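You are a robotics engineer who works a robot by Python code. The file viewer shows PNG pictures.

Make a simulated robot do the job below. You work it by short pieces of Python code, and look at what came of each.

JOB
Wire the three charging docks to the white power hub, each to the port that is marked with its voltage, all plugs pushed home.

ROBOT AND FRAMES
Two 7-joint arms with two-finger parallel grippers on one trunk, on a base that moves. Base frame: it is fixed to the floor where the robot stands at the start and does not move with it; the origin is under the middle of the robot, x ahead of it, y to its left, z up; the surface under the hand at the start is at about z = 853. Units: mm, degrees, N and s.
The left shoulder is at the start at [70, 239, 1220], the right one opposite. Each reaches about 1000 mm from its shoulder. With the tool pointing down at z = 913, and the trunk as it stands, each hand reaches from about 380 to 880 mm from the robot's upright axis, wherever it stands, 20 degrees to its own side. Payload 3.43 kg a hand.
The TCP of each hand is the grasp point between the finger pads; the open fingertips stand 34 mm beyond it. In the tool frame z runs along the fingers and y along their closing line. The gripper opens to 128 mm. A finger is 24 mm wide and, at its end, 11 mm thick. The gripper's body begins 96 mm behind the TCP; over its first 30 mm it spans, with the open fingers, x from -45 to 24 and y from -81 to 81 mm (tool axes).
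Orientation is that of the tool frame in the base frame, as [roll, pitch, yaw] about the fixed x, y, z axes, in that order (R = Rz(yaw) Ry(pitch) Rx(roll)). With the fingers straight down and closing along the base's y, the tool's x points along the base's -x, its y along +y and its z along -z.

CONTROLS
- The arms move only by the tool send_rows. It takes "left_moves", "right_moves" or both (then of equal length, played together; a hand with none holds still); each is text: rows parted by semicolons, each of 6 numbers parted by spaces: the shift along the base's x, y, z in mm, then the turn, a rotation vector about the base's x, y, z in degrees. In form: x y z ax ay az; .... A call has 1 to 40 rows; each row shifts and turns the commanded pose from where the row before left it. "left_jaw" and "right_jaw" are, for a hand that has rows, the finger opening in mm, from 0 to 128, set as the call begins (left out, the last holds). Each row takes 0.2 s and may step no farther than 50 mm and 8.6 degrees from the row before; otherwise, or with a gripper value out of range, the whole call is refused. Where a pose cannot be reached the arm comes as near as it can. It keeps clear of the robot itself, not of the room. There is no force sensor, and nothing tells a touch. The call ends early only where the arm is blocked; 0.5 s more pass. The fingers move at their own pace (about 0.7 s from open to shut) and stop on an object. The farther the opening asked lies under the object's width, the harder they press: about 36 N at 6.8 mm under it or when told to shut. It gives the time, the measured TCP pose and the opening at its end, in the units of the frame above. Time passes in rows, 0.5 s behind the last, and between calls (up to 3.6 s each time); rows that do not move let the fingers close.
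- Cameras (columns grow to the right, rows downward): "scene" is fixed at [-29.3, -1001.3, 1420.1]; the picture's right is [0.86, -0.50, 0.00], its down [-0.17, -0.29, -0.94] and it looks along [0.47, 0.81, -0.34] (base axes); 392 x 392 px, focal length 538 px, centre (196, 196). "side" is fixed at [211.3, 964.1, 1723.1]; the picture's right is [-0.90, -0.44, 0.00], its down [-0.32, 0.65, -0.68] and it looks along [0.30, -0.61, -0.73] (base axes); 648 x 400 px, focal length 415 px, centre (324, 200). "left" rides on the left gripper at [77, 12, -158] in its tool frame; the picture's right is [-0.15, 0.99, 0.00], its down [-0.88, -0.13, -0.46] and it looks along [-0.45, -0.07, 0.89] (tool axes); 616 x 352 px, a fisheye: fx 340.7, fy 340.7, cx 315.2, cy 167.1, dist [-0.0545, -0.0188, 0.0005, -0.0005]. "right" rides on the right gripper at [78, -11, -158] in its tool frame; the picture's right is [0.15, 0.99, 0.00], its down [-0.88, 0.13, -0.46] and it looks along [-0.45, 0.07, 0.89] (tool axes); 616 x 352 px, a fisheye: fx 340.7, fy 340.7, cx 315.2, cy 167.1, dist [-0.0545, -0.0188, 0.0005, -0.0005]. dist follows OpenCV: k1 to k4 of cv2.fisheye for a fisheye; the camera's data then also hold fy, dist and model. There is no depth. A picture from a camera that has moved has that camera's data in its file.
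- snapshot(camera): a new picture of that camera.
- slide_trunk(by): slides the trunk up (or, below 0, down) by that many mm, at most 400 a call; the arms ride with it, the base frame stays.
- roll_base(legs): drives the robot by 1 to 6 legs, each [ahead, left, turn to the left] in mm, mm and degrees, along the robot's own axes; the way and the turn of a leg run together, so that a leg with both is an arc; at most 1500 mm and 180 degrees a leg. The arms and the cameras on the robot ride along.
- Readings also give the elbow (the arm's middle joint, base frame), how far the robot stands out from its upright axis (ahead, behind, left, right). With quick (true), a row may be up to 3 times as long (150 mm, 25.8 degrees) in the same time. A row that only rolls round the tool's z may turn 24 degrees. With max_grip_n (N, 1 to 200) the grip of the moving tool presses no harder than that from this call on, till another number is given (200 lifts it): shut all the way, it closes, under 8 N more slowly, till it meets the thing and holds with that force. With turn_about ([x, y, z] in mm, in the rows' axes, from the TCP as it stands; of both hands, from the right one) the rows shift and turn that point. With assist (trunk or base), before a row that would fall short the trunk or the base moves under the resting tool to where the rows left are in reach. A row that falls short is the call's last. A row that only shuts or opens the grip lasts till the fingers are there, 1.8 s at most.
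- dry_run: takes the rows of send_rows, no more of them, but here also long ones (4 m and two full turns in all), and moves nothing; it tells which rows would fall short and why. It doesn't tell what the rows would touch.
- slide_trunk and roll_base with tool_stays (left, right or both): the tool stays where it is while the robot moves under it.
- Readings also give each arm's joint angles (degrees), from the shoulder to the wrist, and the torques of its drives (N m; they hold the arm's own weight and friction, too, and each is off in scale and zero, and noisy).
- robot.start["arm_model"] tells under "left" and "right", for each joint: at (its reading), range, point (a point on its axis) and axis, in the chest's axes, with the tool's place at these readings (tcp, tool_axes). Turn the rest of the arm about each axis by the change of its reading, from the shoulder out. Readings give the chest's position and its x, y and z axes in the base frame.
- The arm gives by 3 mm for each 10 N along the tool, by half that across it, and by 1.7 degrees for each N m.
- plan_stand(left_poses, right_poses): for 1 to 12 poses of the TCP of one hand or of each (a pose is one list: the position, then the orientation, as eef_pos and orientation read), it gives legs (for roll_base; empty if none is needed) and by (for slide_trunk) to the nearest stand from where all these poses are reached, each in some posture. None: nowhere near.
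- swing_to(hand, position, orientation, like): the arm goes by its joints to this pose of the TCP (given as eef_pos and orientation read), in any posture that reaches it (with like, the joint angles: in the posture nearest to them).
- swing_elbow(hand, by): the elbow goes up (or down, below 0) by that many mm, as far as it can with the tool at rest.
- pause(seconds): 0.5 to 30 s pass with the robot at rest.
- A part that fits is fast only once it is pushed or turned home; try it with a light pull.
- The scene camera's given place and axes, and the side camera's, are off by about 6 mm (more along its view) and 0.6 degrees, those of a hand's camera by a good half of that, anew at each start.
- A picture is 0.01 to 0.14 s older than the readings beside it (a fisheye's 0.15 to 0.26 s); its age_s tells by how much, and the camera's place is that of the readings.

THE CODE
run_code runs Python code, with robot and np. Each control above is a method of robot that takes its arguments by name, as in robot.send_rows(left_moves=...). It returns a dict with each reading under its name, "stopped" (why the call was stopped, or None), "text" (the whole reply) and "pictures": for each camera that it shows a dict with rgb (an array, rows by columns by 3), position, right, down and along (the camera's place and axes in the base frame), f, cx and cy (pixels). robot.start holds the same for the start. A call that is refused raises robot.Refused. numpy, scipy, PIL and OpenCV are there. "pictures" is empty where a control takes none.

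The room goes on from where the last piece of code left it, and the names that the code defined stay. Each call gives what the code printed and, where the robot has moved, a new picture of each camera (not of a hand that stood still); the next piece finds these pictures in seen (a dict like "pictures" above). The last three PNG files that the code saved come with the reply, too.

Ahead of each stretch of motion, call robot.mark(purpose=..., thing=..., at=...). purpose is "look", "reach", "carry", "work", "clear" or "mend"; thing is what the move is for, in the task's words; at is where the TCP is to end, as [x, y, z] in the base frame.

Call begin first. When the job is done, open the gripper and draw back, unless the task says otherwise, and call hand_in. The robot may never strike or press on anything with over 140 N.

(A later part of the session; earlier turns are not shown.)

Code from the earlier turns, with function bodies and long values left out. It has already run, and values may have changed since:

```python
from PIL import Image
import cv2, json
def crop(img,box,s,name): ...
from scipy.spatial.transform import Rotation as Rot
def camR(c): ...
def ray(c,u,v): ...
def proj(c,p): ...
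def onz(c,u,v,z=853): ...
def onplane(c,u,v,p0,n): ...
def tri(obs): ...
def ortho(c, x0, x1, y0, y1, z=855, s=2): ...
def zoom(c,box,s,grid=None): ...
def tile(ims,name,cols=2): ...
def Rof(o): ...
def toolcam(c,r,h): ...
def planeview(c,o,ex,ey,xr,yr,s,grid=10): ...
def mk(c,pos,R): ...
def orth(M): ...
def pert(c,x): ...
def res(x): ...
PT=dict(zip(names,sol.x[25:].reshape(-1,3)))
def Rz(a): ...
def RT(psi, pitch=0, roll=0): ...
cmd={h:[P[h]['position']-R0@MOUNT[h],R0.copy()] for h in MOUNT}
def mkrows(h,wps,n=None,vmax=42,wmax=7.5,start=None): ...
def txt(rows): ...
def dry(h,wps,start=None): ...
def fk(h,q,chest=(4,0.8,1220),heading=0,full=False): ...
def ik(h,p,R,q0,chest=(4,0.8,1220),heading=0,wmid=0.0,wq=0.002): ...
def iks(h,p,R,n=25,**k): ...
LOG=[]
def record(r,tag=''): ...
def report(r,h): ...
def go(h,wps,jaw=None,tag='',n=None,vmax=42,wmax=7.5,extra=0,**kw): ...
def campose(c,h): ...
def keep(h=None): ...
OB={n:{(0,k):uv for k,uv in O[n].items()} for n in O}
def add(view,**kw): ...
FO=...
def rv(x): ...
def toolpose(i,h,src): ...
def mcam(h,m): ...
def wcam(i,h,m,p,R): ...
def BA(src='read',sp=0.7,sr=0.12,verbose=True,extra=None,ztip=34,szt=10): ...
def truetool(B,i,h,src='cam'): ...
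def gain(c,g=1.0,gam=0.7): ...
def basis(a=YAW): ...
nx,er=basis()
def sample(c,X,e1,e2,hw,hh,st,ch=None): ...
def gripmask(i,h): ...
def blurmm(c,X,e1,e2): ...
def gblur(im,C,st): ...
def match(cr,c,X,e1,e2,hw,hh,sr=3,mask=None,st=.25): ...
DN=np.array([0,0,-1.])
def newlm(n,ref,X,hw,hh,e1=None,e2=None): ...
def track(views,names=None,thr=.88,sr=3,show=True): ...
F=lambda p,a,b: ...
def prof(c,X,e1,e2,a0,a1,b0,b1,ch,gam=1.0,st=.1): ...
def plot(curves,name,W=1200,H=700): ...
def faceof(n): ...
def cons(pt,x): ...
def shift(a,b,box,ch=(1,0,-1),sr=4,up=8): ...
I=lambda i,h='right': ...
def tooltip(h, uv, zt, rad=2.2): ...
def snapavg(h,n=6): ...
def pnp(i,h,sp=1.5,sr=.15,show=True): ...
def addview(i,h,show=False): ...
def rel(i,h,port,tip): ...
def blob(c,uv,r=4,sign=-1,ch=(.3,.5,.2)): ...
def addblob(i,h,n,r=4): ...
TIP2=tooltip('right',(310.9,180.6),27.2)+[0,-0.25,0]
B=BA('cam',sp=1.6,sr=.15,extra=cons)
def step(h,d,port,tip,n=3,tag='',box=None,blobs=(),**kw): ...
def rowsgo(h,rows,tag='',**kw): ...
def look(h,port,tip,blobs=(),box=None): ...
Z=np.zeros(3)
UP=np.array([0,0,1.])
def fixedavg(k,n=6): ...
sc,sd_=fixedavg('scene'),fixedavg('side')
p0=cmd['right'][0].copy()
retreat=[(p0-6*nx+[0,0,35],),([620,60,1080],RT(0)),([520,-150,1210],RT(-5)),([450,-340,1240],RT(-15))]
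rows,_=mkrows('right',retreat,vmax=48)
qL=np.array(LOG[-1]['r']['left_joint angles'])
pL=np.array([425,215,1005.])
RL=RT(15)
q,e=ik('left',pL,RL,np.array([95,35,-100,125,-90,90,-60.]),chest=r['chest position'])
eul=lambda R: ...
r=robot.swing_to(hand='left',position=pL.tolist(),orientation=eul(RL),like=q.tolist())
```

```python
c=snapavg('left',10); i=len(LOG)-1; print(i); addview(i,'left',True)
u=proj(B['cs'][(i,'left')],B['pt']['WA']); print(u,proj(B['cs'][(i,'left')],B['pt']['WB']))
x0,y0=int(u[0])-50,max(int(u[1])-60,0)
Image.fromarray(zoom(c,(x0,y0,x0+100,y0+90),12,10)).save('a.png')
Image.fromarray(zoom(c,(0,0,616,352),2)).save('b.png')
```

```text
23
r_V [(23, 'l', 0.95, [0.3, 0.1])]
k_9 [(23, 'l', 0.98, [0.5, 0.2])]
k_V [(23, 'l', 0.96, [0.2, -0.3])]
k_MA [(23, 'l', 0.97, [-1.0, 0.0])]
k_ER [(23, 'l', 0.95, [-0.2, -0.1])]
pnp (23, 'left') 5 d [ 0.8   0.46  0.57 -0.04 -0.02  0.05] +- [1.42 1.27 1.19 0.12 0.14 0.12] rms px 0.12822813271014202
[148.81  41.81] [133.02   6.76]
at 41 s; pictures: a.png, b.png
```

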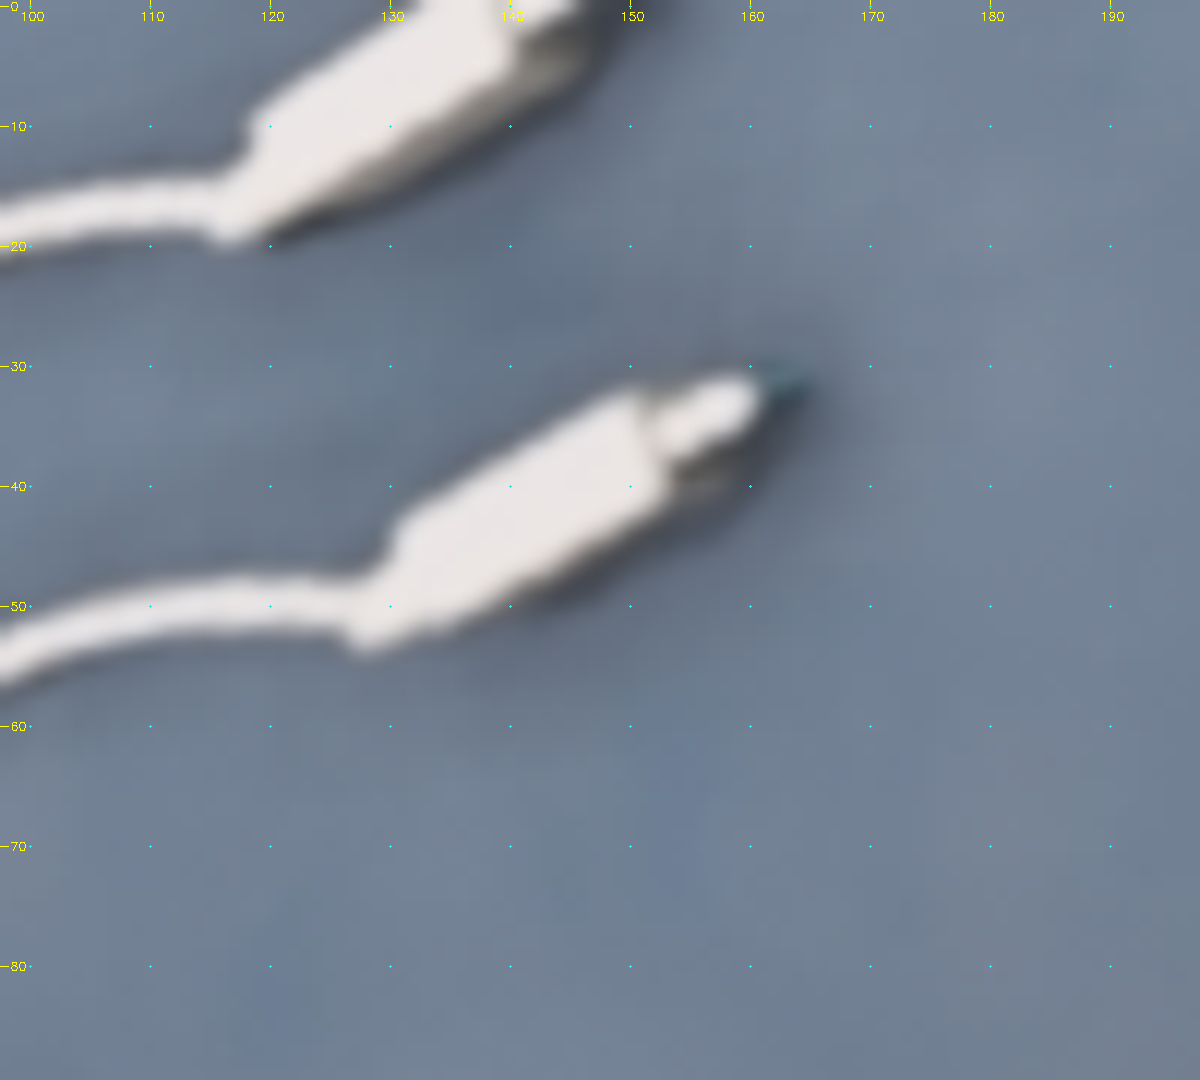

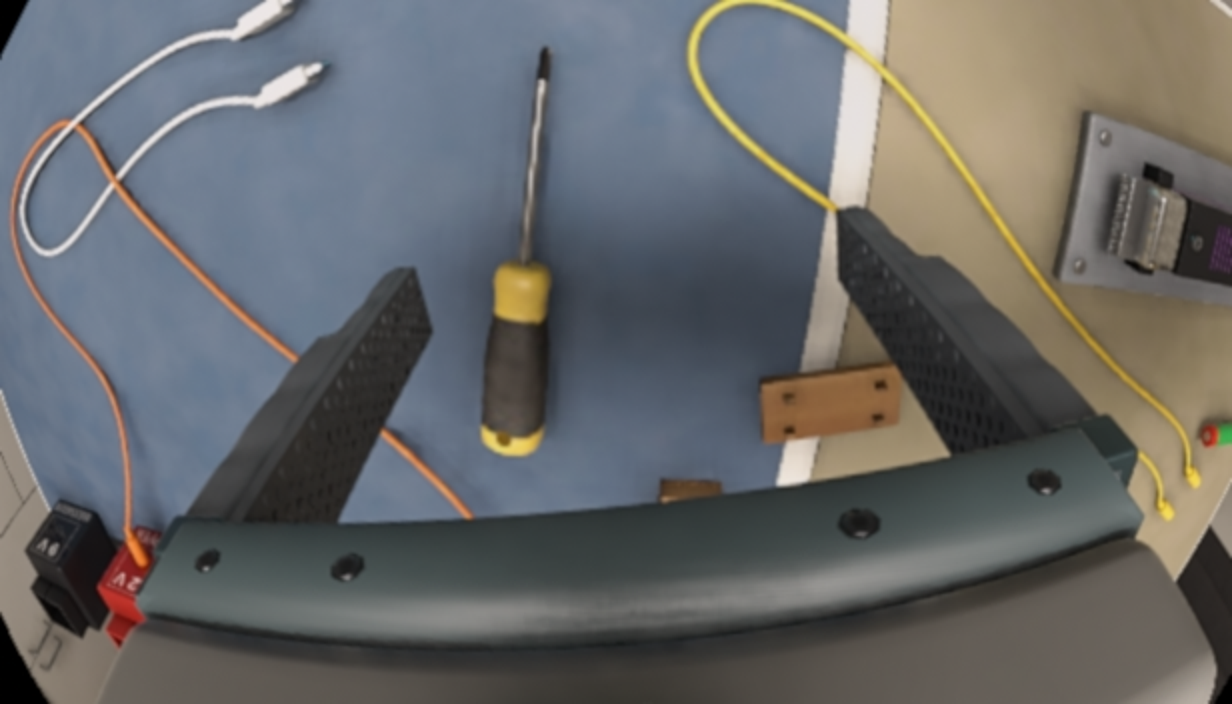

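```python
def snapf(h,n=24):
    return np.mean([robot.snapshot(camera=h)['pictures'][h]['rgb'] for _ in range(n)],0)
def deconv(img,sig=1.05,it=25):
    f=(img/255.).astype(np.float32)**1.0+1e-3; u=f.copy()
    for _ in range(it): u*=cv2.GaussianBlur(f/np.maximum(cv2.GaussianBlur(u,(0,0),sig),1e-4),(0,0),sig)
    return np.clip(u*255,0,255).astype(np.uint8)
A=snapf('left'); D=deconv(A,it=20)
g=lambda a,gam=.55:(255*(a/255.)**gam).astype(np.uint8)
cr=robot.snapshot(camera='right')['pictures']['right']; Ar=snapf('right',10); S=snapf('side',10); Sc=snapf('scene',10)
tile([zoom(g(A),(140,20,175,55),16),zoom(g(D),(140,20,175,55),16),zoom(deconv(Ar,it=15),(500,0,540,35),14),zoom(deconv(S,.6,10),(398,160,433,190),16),zoom(Sc.astype(np.uint8),(92,244,127,274),16)],'a.png',3)
cc=B['cs'][(23,'left')]
for z in(866,868,870): print(z,[onz(cc,*uv,z).round(1) for uv in((130.5,42.5),(150.3,32),(153,41),(134.5,52),(160.5,32.5))])
```

```text
866 [array([389.4,  29.4, 866. ]), array([379.5,  52.7, 866. ]), array([388.5,  56.3, 866. ]), array([399.3,  34.7, 866. ]), array([380.3,  64.2, 866. ])]
868 [array([389.2,  30.6, 868. ]), array([379.3,  53.7, 868. ]), array([388.3,  57.3, 868. ]), array([399. ,  35.9, 868. ]), array([380.1,  65.2, 868. ])]
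870 [array([388.9,  31.8, 870. ]), array([379.1,  54.8, 870. ]), array([388. ,  58.3, 870. ]), array([398.7,  37. , 870. ]), array([379.9,  66.2, 870. ])]
at 41 s; pictures: a.png
```

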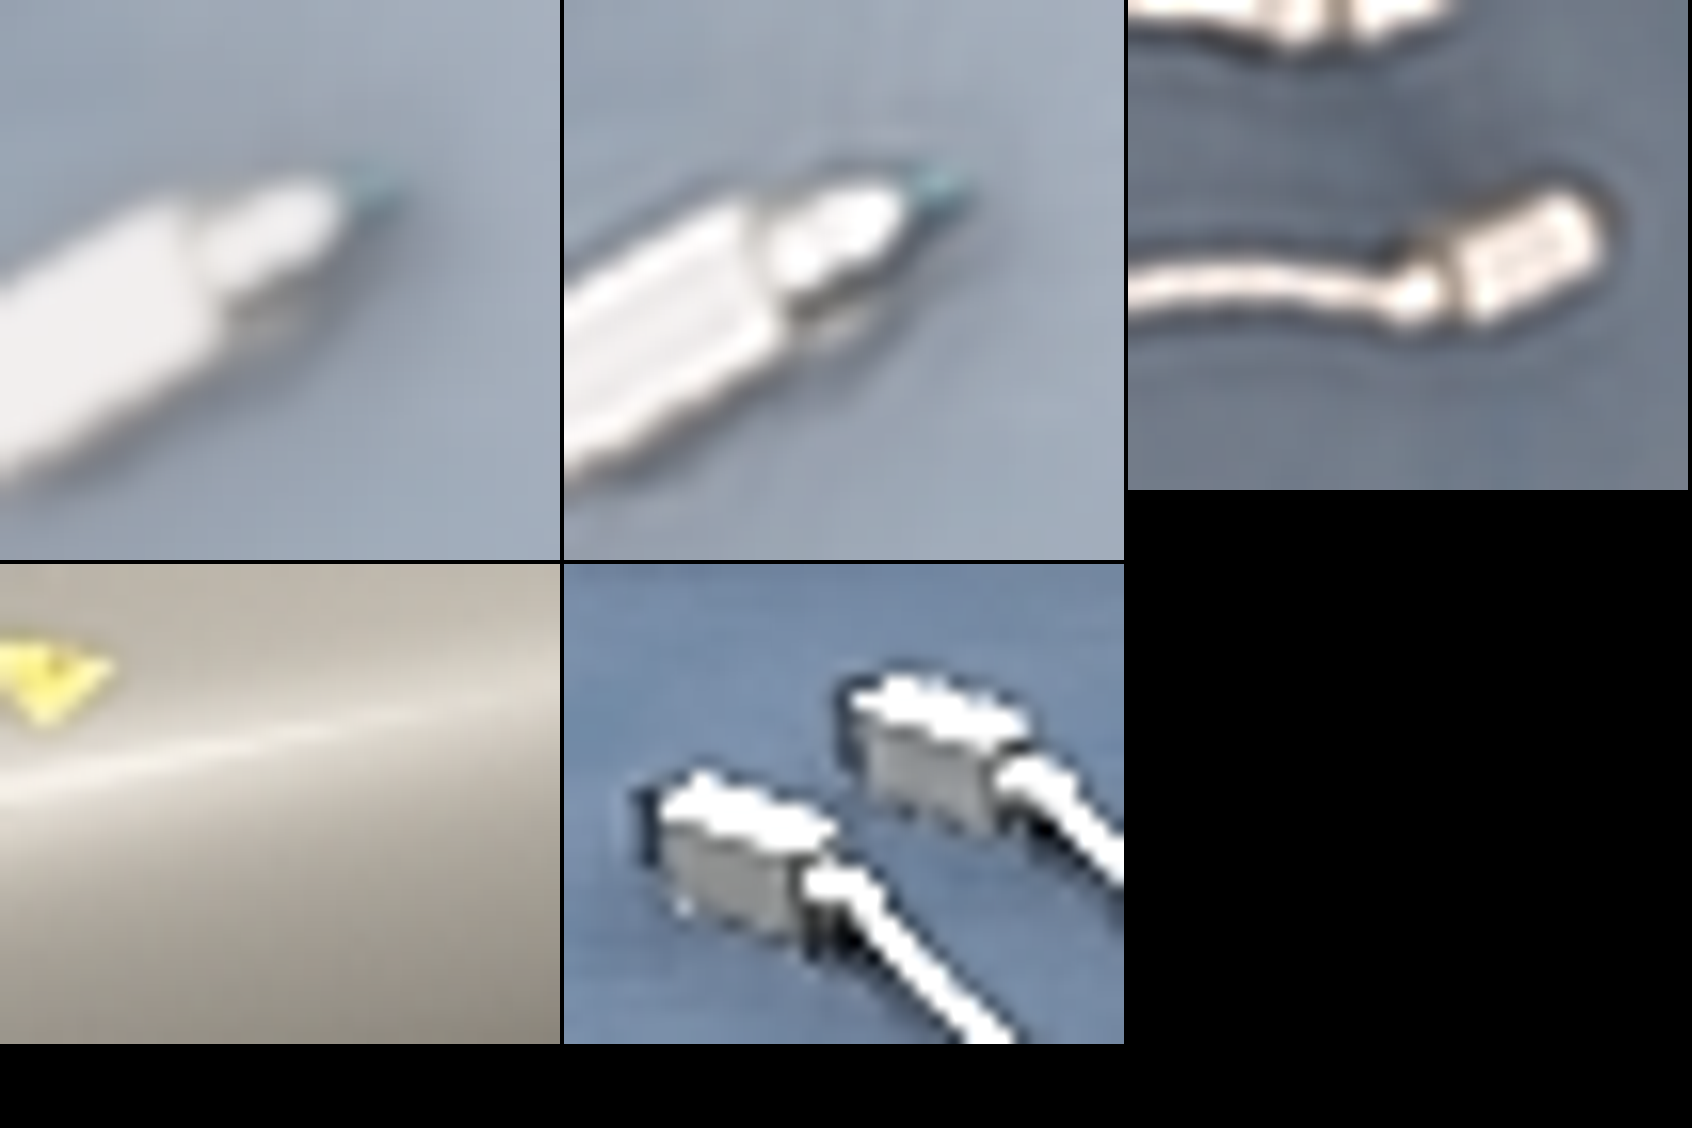

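```python
ims=[]
for k,n in((16,'h5'),(17,'h5'),(19,'h5'),(4,'b5'),(15,'b5'),(13,'b5'),(6,'b5'),(12,'b5')):
    c_=dict(B['cs'][(k,'right')]); c_['rgb']=g(deconv(LOG[k]['pics']['right']['rgb'].astype(float),it=12),.5)
    ims.append(planeview(c_,B['pt'][n],er,DN,(-12,12),(-9,9),16,grid=0))
c_=dict(sc); c_['rgb']=g(Sc,.5)
ims+=[planeview(c_,B['pt'][n],er,DN,(-12,12),(-9,9),16,grid=0) for n in('h5','b5')]
tile(ims,'a.png',4)
```

```text
at 41 s; pictures: a.png
```

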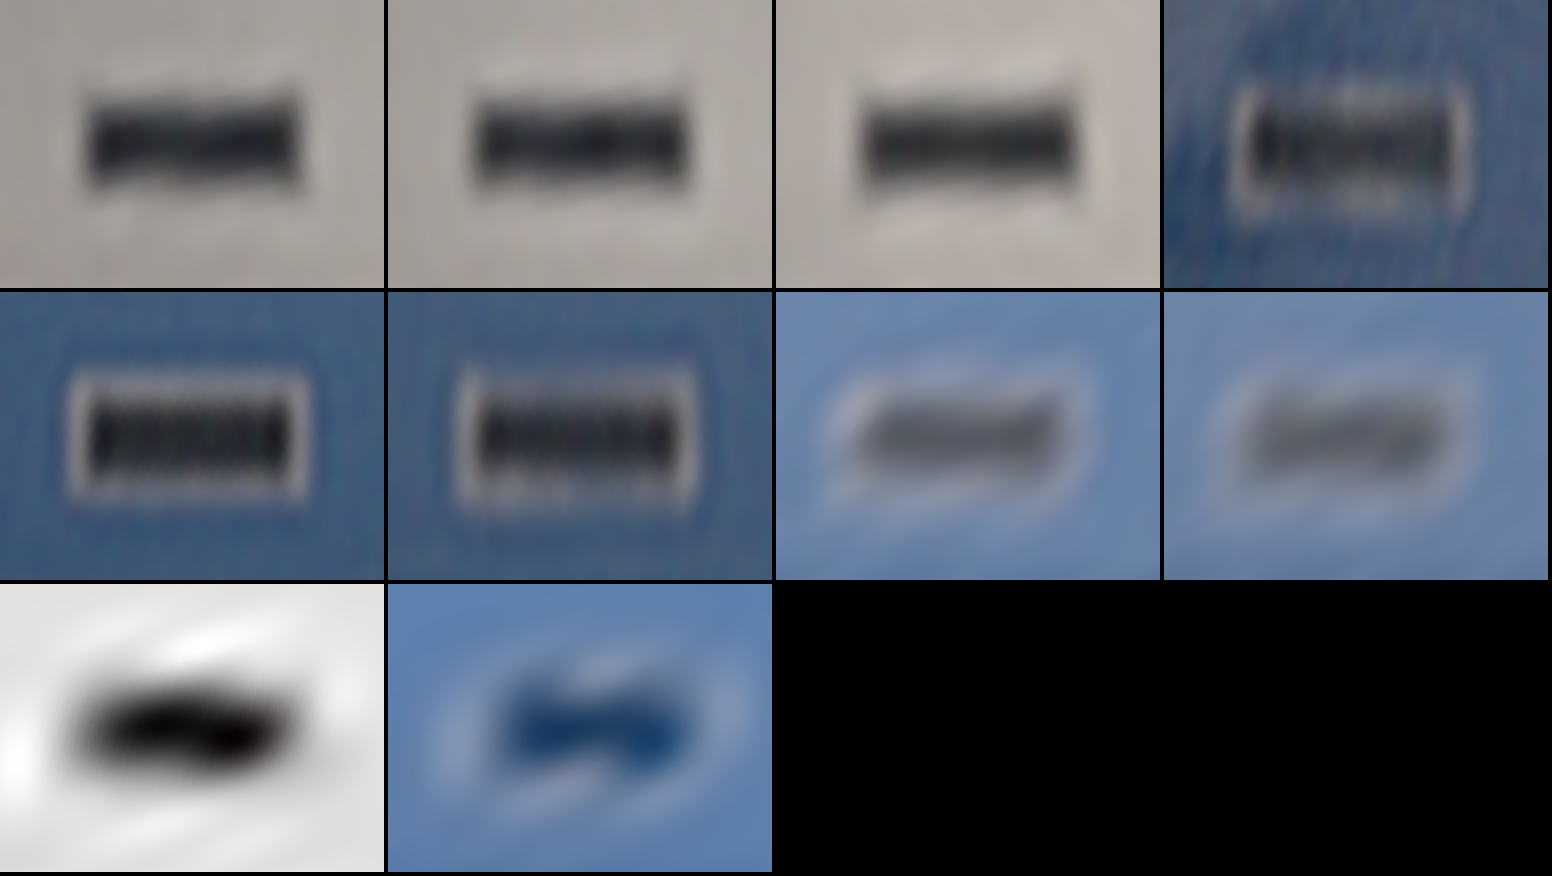

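```python
hov=np.array([396.6,43.2,925.])
wps=[([410,110,985],RT(70)),([397,46,945],RT(112)),(hov,RT(115))]
rows,_=mkrows('left',wps); print(robot.dry_run(left_moves=txt(rows))['text'])
robot.mark(purpose='reach',thing='white plug, to tip it flat',at=[396.6,43.2,897])
r=go('left',wps,jaw=30,extra=1,tag='wa_hover')
```

```text
every row is in reach
left t 44.9 stopped None | cmd [396.6  43.2 925. ] read-cmd [-0.2  0.  -1.8] rot [ 0.27  0.13 -0.1 ] gap 30.2
   q [86.6, 21.8, -98.7, 131.4, -99.0, 84.9, 45.2] tau [23.03, 0.35, 9.05, 1.69, 0.06, 0.17, -0.08] chest [3.8, -2.1, 1225.8]
at 45 s; pictures: scene, left, side
```

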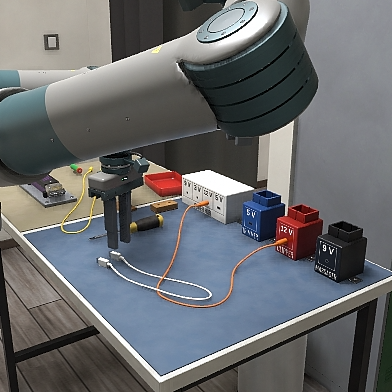

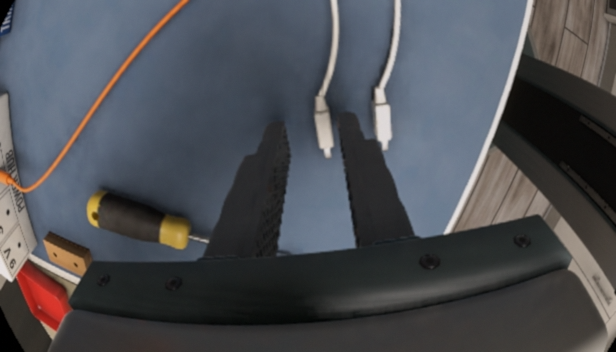

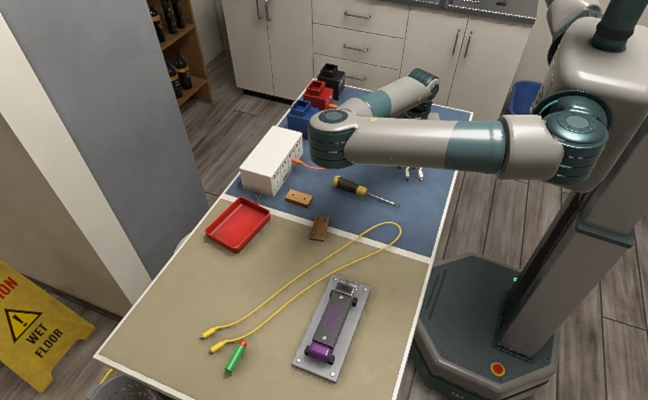

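```python
c=snapavg('left'); i=len(LOG)-1; print(i); keep(); LOG[-1]['pics']['left']=c
Image.fromarray(zoom(gain(c),(260,70,400,200),8,10)).save('a.png')
Image.fromarray(zoom(gain(c),(0,0,616,352),2,20)).save('b.png')
Image.fromarray(zoom(gain(LOG[23]['pics']['left']),(220,0,616,260),4,10)).save('c.png')
```

```text
24
at 45 s; pictures: a.png, b.png, c.png
```

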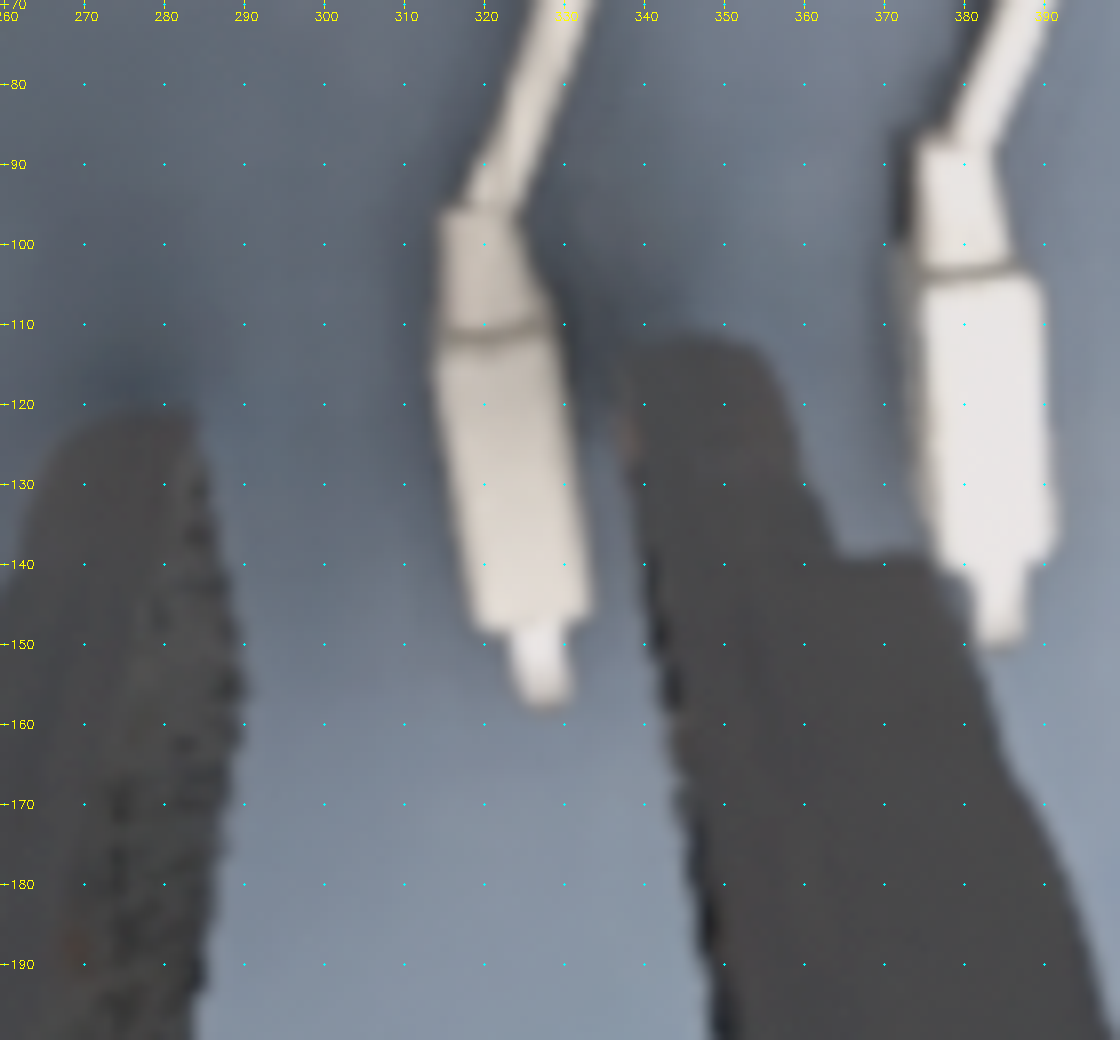

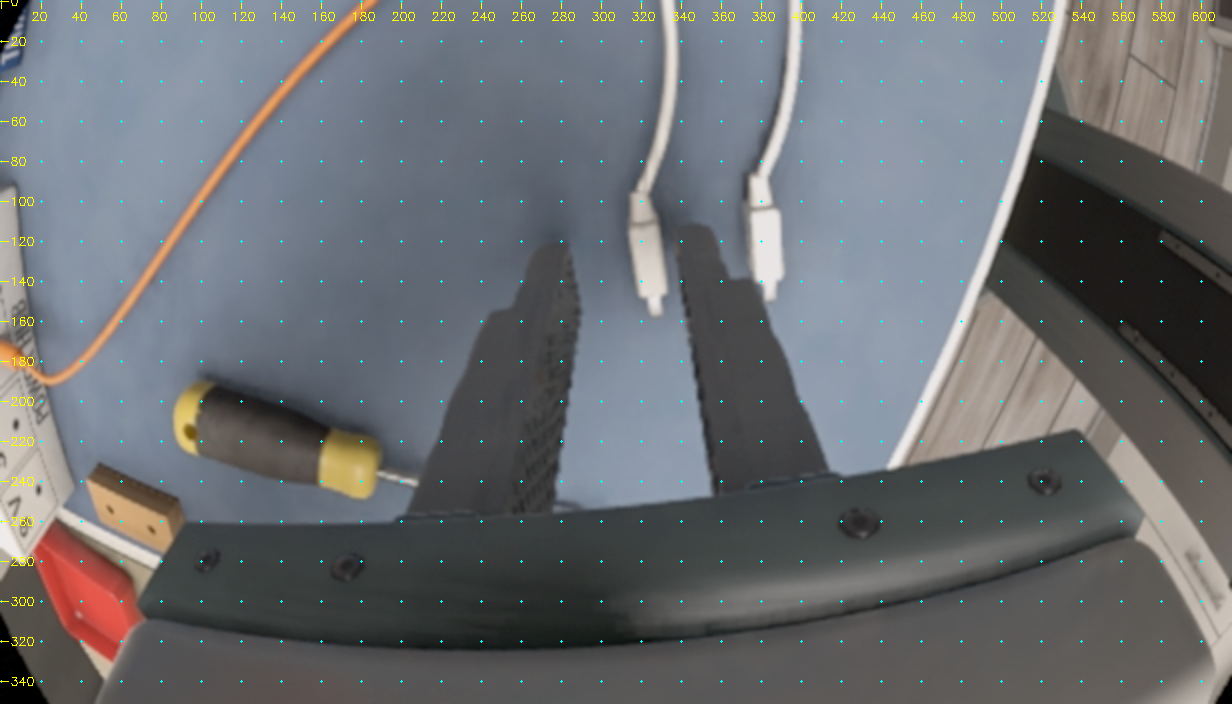

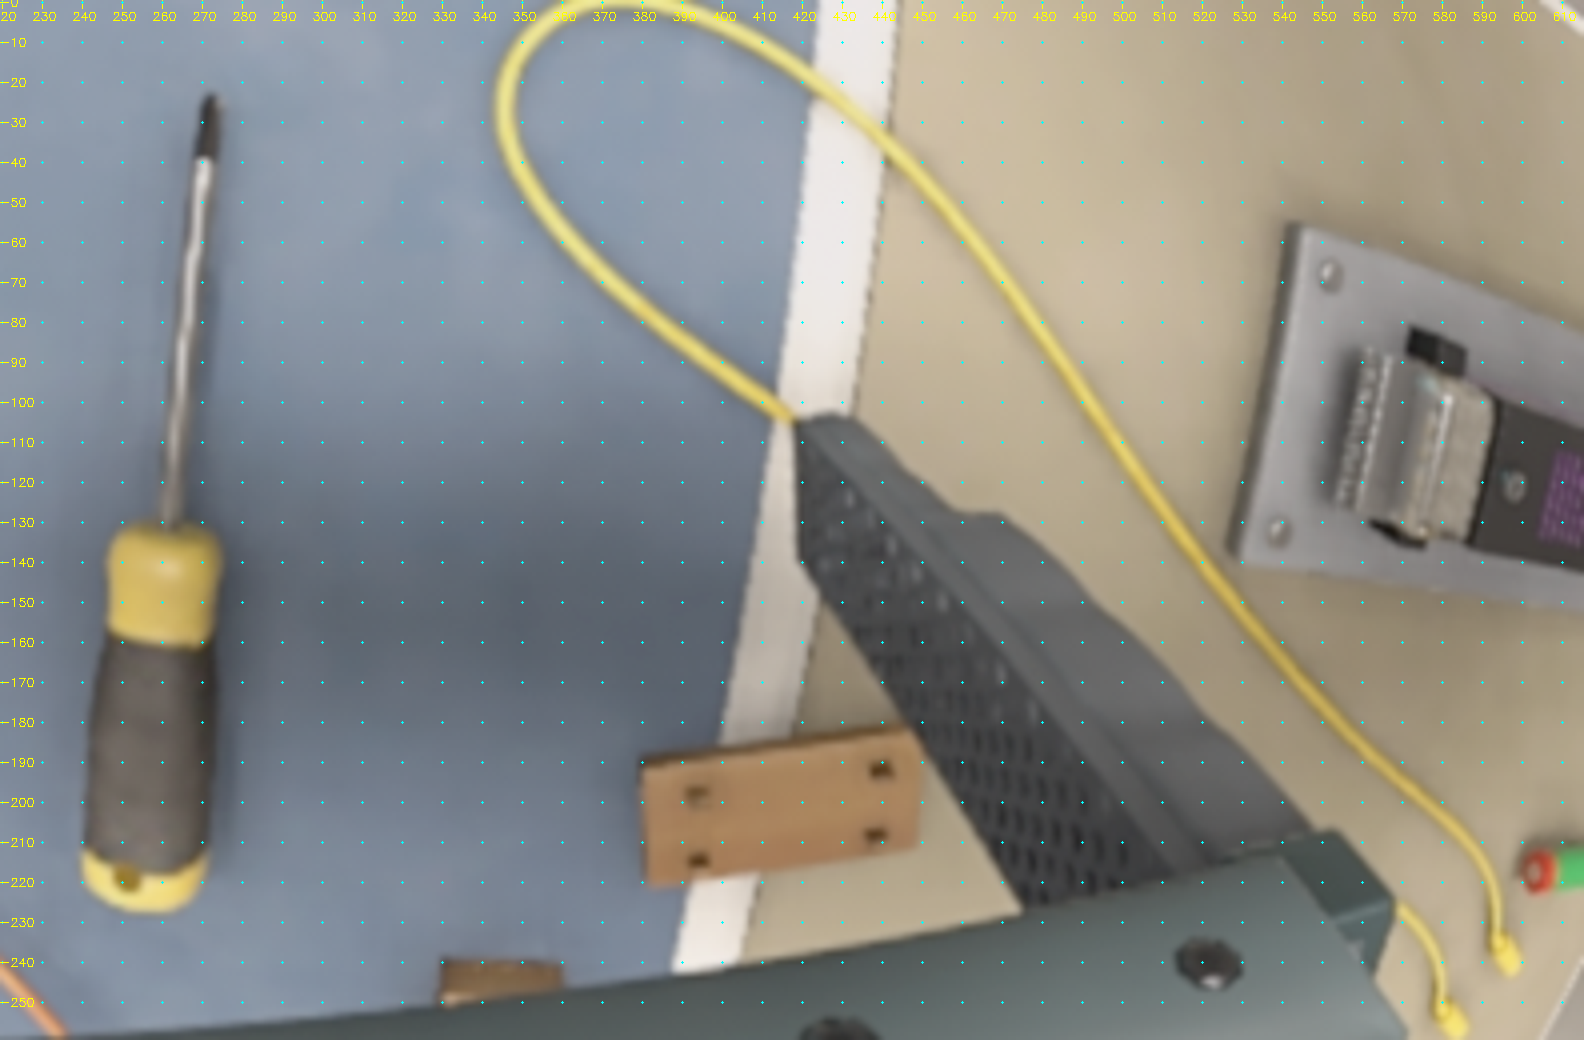

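```python
v23,v24=(23,'left'),(24,'left')
addview(24,'left',True)
add(v23,sdh=(251,219),p1=(393.5,198),p2=(439.5,191.7),p3=(394,214.7),p4=(438,208.3),sd=(272,23.3),wt=(160.5,32.5),wc1=(150.5,32),wc2=(153.3,41),wc3=(130.5,42.8))
add(v24,wt=(327.6,157.5),wc1=(333.5,146.3),wc2=(319,148.5),wc3=(328.7,110.8))
for n in('sdh','w1','w2','h9','h3'): addblob(24,'left',n,4)
for n in OB:
    for k in(17,18,20,21): OB[n].pop((k,'right'),None)
for n in('WA','WB'): OB.pop(n,None)
FO+=[('left',1,-30.2,(283.7,120.5)),('left',-1,-30.2,(290,155)),('left',1,30.2,(337,112.5))]
PT.update(B['pt']); B=BA('cam',sp=1.4,sr=.15,extra=cons,verbose=False)
for i in(23,24):
    p,R=truetool(B,i,'left'); print(i,'true-cmd',p-LOG[i]['cmd']['left'][0],'d',B['d'][(i,'left')])
for n in('wt','wc1','wc2','wc3'): print(n,B['pt'][n],R.T@(B['pt'][n]-p))
cc=B['cs'][v24]
for nm,uv in dict(fl=(333.5,146.3),fr=(319,148.5),rl=(328.7,110.8),rr=(314,112.8),Bfl=(391.5,139),Bfr=(377,140.7),Brr=(375,105)).items(): print(nm,R.T@(onz(cc,*uv,B['zt']+15.5)-p))
print('fingertip (z=34) over table',p[2]-34-B['zt'])
Image.fromarray(zoom(fixedavg('scene'),(90,225,140,275),16,5)).save('a.png')
sc=B['cs'][(0,'scene')]
for s in(1,-1): print([proj(sc,p+R@[xx,s*yy,34]).round(1) for xx in(12,-12) for yy in (15,26)])
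```

```text
h3 [(24, 'l', 0.99, [0.1, -0.3])]
h9 [(24, 'l', 0.99, [0.2, 0.0])]
h_9 [(24, 'l', 0.94, [-0.4, 0.0])]
pnp (24, 'left') 3 d [ 1.98 -2.11 -0.07  0.    0.01 -0.17] +- [1.83 1.79 1.07 0.14 0.14 0.24] rms px 0.08669380203646436
sdh [ 94.41 215.79] [ 95.6 216.1]
w1 [ 75.43 264.76] [ 75.4 264.5]
w2 [ 54.86 254.75] [ 54.8 254.5]
h9 [ 18.9 244.7] [ 18.8 244.5]
h3 [  7.66 211.85] [  7.5 211.8]
cam cost 71.09765277938526 n 740 table,halfw,ztip,dgap [854.76  11.24  31.06   0.6 ] +- [1.75 0.15 1.9  0.21]
 mount left [-3.67  0.88  0.89  0.06  0.09 -0.27] +- [0.72 0.54 1.8  0.13 0.19 0.12]
 mount right [-2.38 -0.55  3.27  0.03 -0.44 -0.09] +- [0.61 0.45 1.73 0.11 0.13 0.1 ]
23 true-cmd [1.34 0.04 0.05] d [ 1.53  1.11 -0.05 -0.04 -0.06 -0.02]
24 true-cmd [ 1.61 -1.39 -0.83] d [ 2.79 -1.2  -0.44 -0.01  0.04 -0.04]
wt [380.56  65.59 866.46] [-28.91   5.95  57.75]
wc1 [379.62  55.4  868.54] [-20.08  11.09  55.67]
wc2 [388.63  59.5  869.32] [-19.99   1.19  54.88]
wc3 [390.22  32.18 868.15] [ 5.45 11.28 56.02]
fl [-19.33  11.18  53.95]
fr [-19.58   1.24  53.94]
rl [ 6.15 11.15 53.91]
rr [ 6.11  1.52 53.9 ]
Bfl [-19.24  51.27  53.97]
Bfr [-19.2   41.1   53.96]
Brr [ 6.29 41.68 53.93]
fingertip (z=34) over table 35.41073935874954
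[array([119.4, 248.3]), array([116.1, 250. ]), array([111.5, 245.6]), array([108.2, 247.3])]
[array([128.2, 243.6]), array([131.3, 242. ]), array([120.3, 241.1]), array([123.5, 239.5])]
at 45 s; pictures: a.png
```

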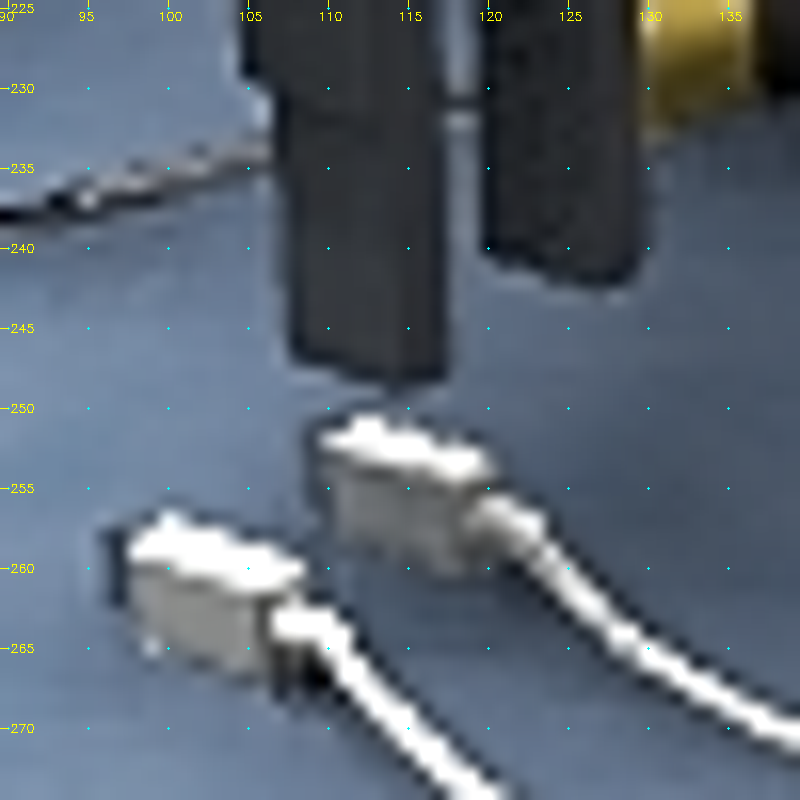

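```python
Rw=cmd['left'][1]; ty=Rw[:,1]; tx=Rw[:,0]; p0=cmd['left'][0].copy()
base=p0-1.5*tx; base[2]=896.6
robot.mark(purpose='work',thing='white plug, tipped flat',at=(base-19.5*ty+3.8*UP).tolist())
pts=[base+12*UP,base+3*UP,base-0.5*ty,base-4.5*ty,base-8.5*ty+3*UP,base-14.5*ty+4.5*UP,base-19.5*ty+3.8*UP]
rows=np.diff(np.vstack([p0]+pts),axis=0)
rowsgo('left',list(rows)+[Z],tag='wa_tip')
c=snapavg('left')
tile([zoom(gain(c),(260,80,370,200),7,10),zoom(fixedavg('scene'),(90,228,145,280),16,5)],'a.png')
```

```text
left t 46.8 stopped None | cmd [413.64  52.8  900.4 ] read-cmd [ 0.96  0.1  -0.2 ] rot [ 0.19  0.31 -0.2 ] gap 30.2
   q [85.4, 23.8, -99.5, 129.2, -100.5, 84.1, 41.2] tau [22.95, 0.51, 8.9, 1.74, -0.08, 0.17, -0.09] chest [4.3, -1.3, 1217.4]
at 47 s; pictures: scene, left, side, a.png
```

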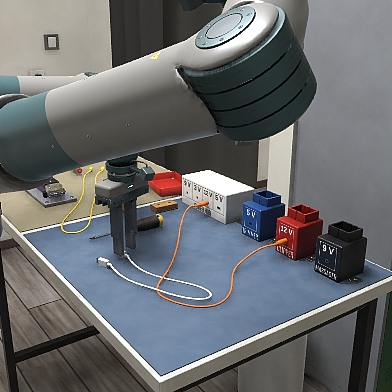

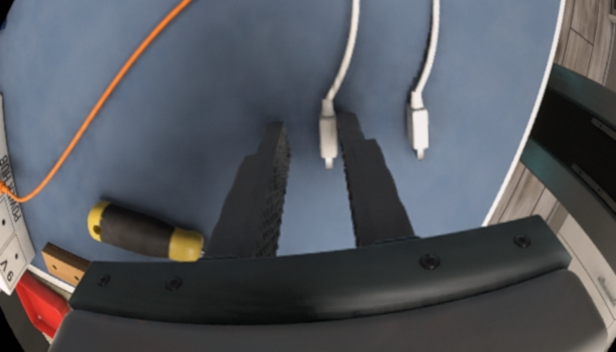

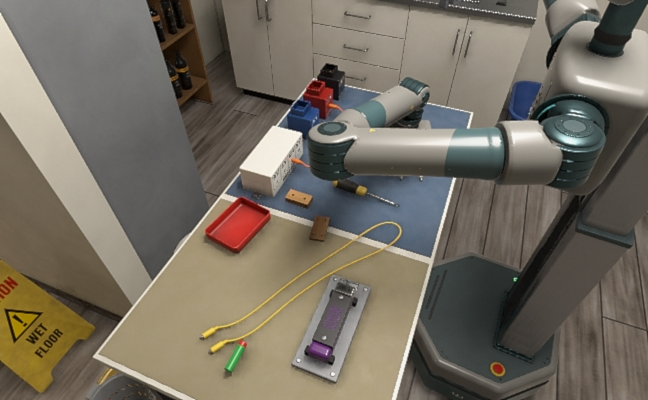

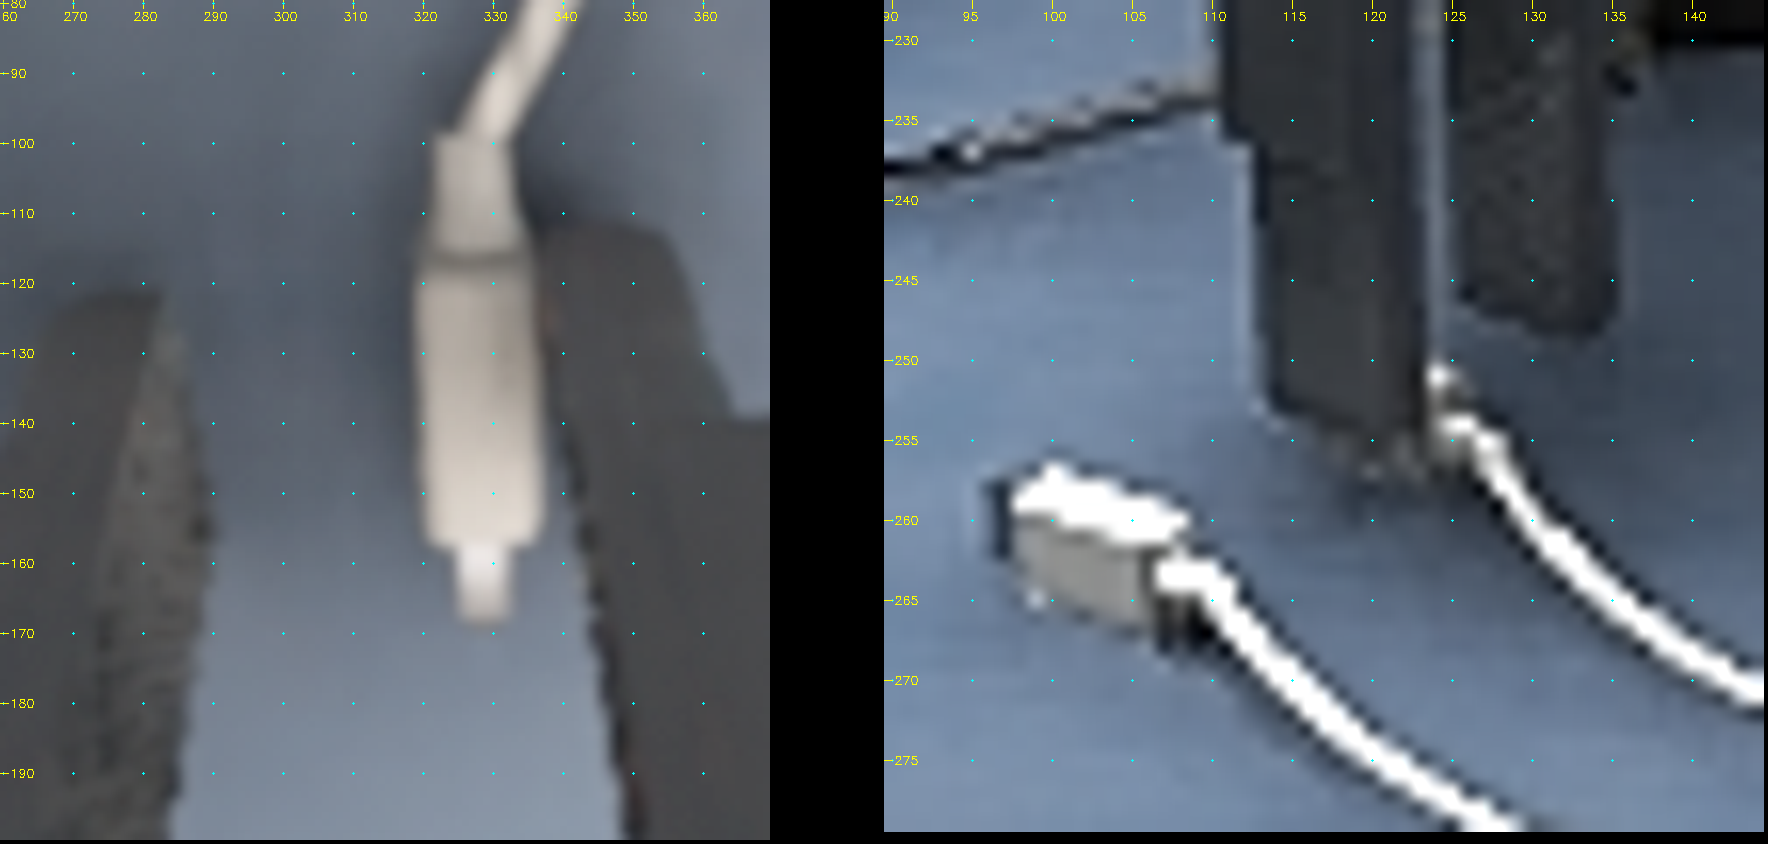

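```python
i=len(LOG)-1; addview(i,'left')
for n in('sdh','w1','w2'): addblob(i,'left',n,4)
pnp(i,'left'); p,R=truetool(B,i,'left'); cc=B['cs'][(i,'left')]; print(i,'true-cmd',p-cmd['left'][0])
def edge(c,v0,u0,u1,ch=(1,0,0),half=2):
    g_=(c['rgb'][v0-half:v0+half+1].astype(float)@np.array(ch)).mean(0); us=np.arange(u0,u1,.05)
    f=cv2.resize(g_[None].astype(np.float32),None,fx=20,fy=1,interpolation=cv2.INTER_CUBIC)[0]; f=f[((us+.5)*20-.5).round().astype(int)]
    d=np.abs(np.gradient(f)); w=np.clip(d-.6*d.max(),0,None); return (w*us).sum()/w.sum()
for z in(14.5,16):
  for v in(124,152):
    a,b=edge(c,v,315,324),edge(c,v,332,340); print(z,v,round(a,1),round(b,1),R.T@(onz(cc,a,v,B['zt']+z)-p),R.T@(onz(cc,b,v,B['zt']+z)-p))
print('front',R.T@(onz(cc,329,157.5,B['zt']+15)-p),'rear',R.T@(onz(cc,327.5,118.5,B['zt']+15)-p))
t=mcam('left',B['m']['left'])
for uv in((283.7,120.5),(290,155),(337,112.5)): print(onz(t,*uv,31.06))
# plug height from the rear face seen in the hover view
c24=B['cs'][v24]; top=onz(c24,383,104.7,B['zt']+15); hx=RT(115)[:,0]
Image.fromarray(planeview(gain(c24),top,RT(115)[:,1],DN,(-12,12),(-5,25),24,grid=5)).save('a.png')
sc=fixedavg('scene'); pB=onz(c24,391.5,139,B['zt']+15)
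Image.fromarray(planeview(sc,pB,hx,DN,(-20,45),(-15,25),16,grid=5)).save('b.png')
```

```text
pnp (25, 'left') 2 d [ 0.85 -0.73 -0.25 -0.    0.02 -0.07] +- [1.34 1.37 0.96 0.14 0.14 0.15] rms px 0.08788500866495243
sdh [ 96.32 229.57] [ 97.8 229.5]
w1 [ 76.27 278.09] [ 76.5 278. ]
w2 [ 54.18 266.97] [ 54.1 266.6]
pnp (25, 'left') 5 d [ 2.48 -0.17 -0.17 -0.03  0.12  0.07] +- [0.95 0.89 0.94 0.13 0.16 0.12] rms px 0.22121996735698496
25 true-cmd [ 1.96 -1.34  0.59]
14.5 124 319.0 335.5 [ 5.92  4.59 31.73] [ 4.58 14.18 31.76]
14.5 152 320.5 336.7 [-12.21   3.01  31.78] [-13.6   12.77  31.81]
16 124 319.0 335.5 [ 6.46  4.65 30.23] [ 5.13 14.17 30.26]
16 152 320.5 336.7 [-11.53   3.08  30.28] [-12.9   12.77  30.3 ]
front [-16.4    7.68  31.3 ] rear [ 8.81  9.98 31.24]
[ 11.33 -15.55  31.06]
[-11.25 -15.69  31.06]
[11.8  15.93 31.06]
at 47 s; pictures: a.png, b.png
```

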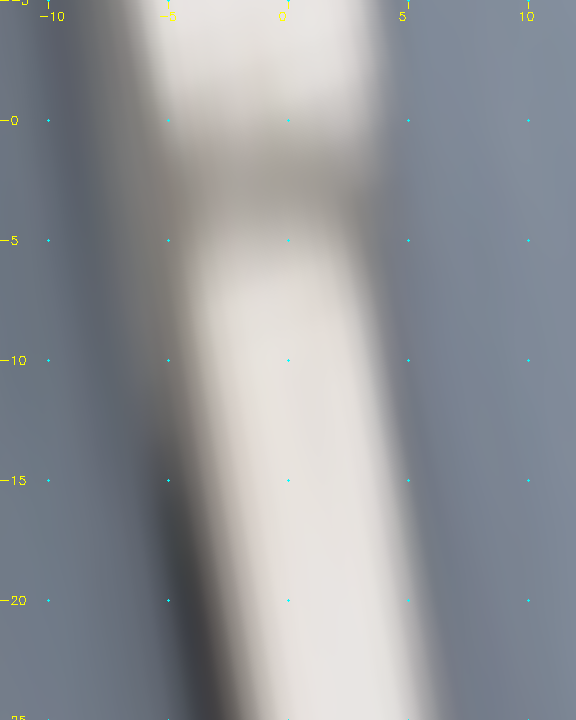

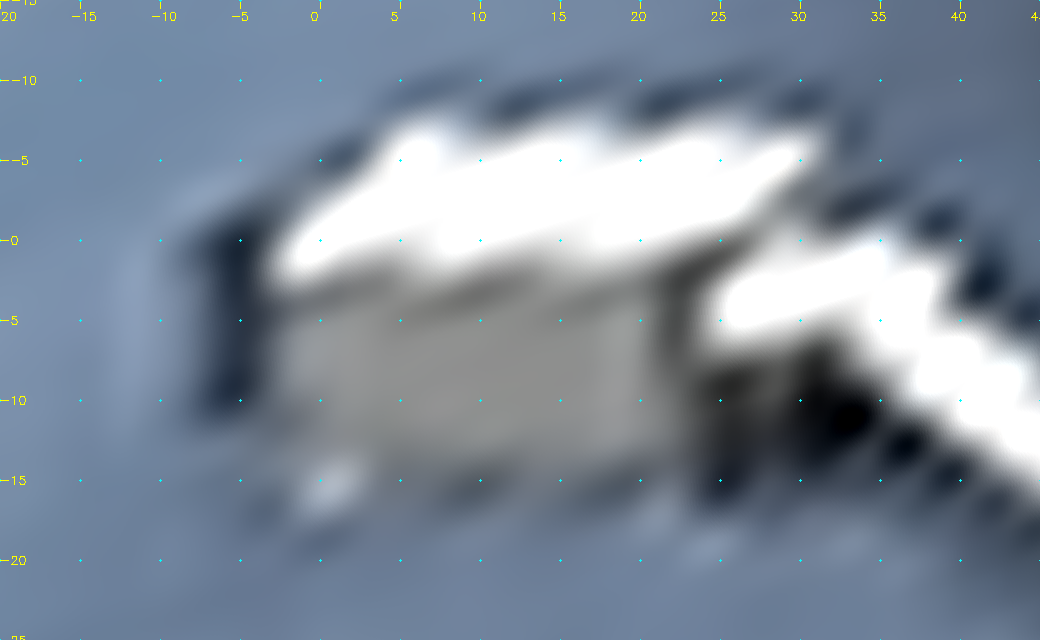

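```python
p0,Rw=cmd['left'][0].copy(),cmd['left'][1].copy()
piv=p0+Rw@np.array([-16.4+18,3.83+(1.6+3)*0.0857,0]); piv[2]=886.8   # cmd-frame point: fingertips at table level over the plug's far face
Rn=RT(110.1); ty=Rn[:,1]; tx=Rn[:,0]; GAP=18
def edgepos(s,h): return piv+ty*(GAP/2-s)+h*UP
robot.mark(purpose='mend',thing='white plug, tipped flat',at=edgepos(13.5,1.5).tolist())
rowsgo('left',[6*UP],tag='x') if False else None
r=go('left',[(p0+6.5*UP-1*ty,),(edgepos(-2.6,20.5),Rn)],jaw=GAP,vmax=7,extra=1,tag='wa_over')
c=snapavg('left'); i=len(LOG)-1; addview(i,'left')
for n in('sdh','w1','w2'): addblob(i,'left',n,4)
pnp(i,'left'); p,R=truetool(B,i,'left'); cc=B['cs'][(i,'left')]; print(i,'true-cmd',p-cmd['left'][0])
tile([zoom(gain(c),(260,80,370,200),7,10),zoom(fixedavg('scene'),(90,228,145,280),16,5)],'a.png')
```

```text
left t 48.5 stopped None | cmd [399.59  45.58 907.3 ] read-cmd [ 0.21 -0.68  0.3 ] rot [0.28 0.1  0.2 ] gap 17.8
   q [86.0, 22.3, -99.1, 131.1, -99.8, 84.7, 39.9] tau [22.58, -0.55, 9.18, 1.97, -0.01, 0.2, -0.01] chest [4.3, -1.4, 1217.4]
pnp (26, 'left') 4 d [ 1.22 -0.94  0.64  0.01 -0.03 -0.07] +- [1.41 1.3  1.02 0.14 0.14 0.15] rms px 0.09267878681987882
sdh [100.38 238.8 ] [101.7 239.2]
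w1 [ 86.99 287.48] [ 96.8 286.3]
w2 [ 65.63 278.47] [ 65.5 278.3]
pnp (26, 'left') 7 d [ 3.33 -0.55  0.22  0.07  0.04  0.1 ] +- [0.8  0.98 0.95 0.15 0.13 0.11] rms px 2.523784312128941
26 true-cmd [ 2.66 -0.93  1.9 ]
at 48 s; pictures: scene, left, side, a.png
```

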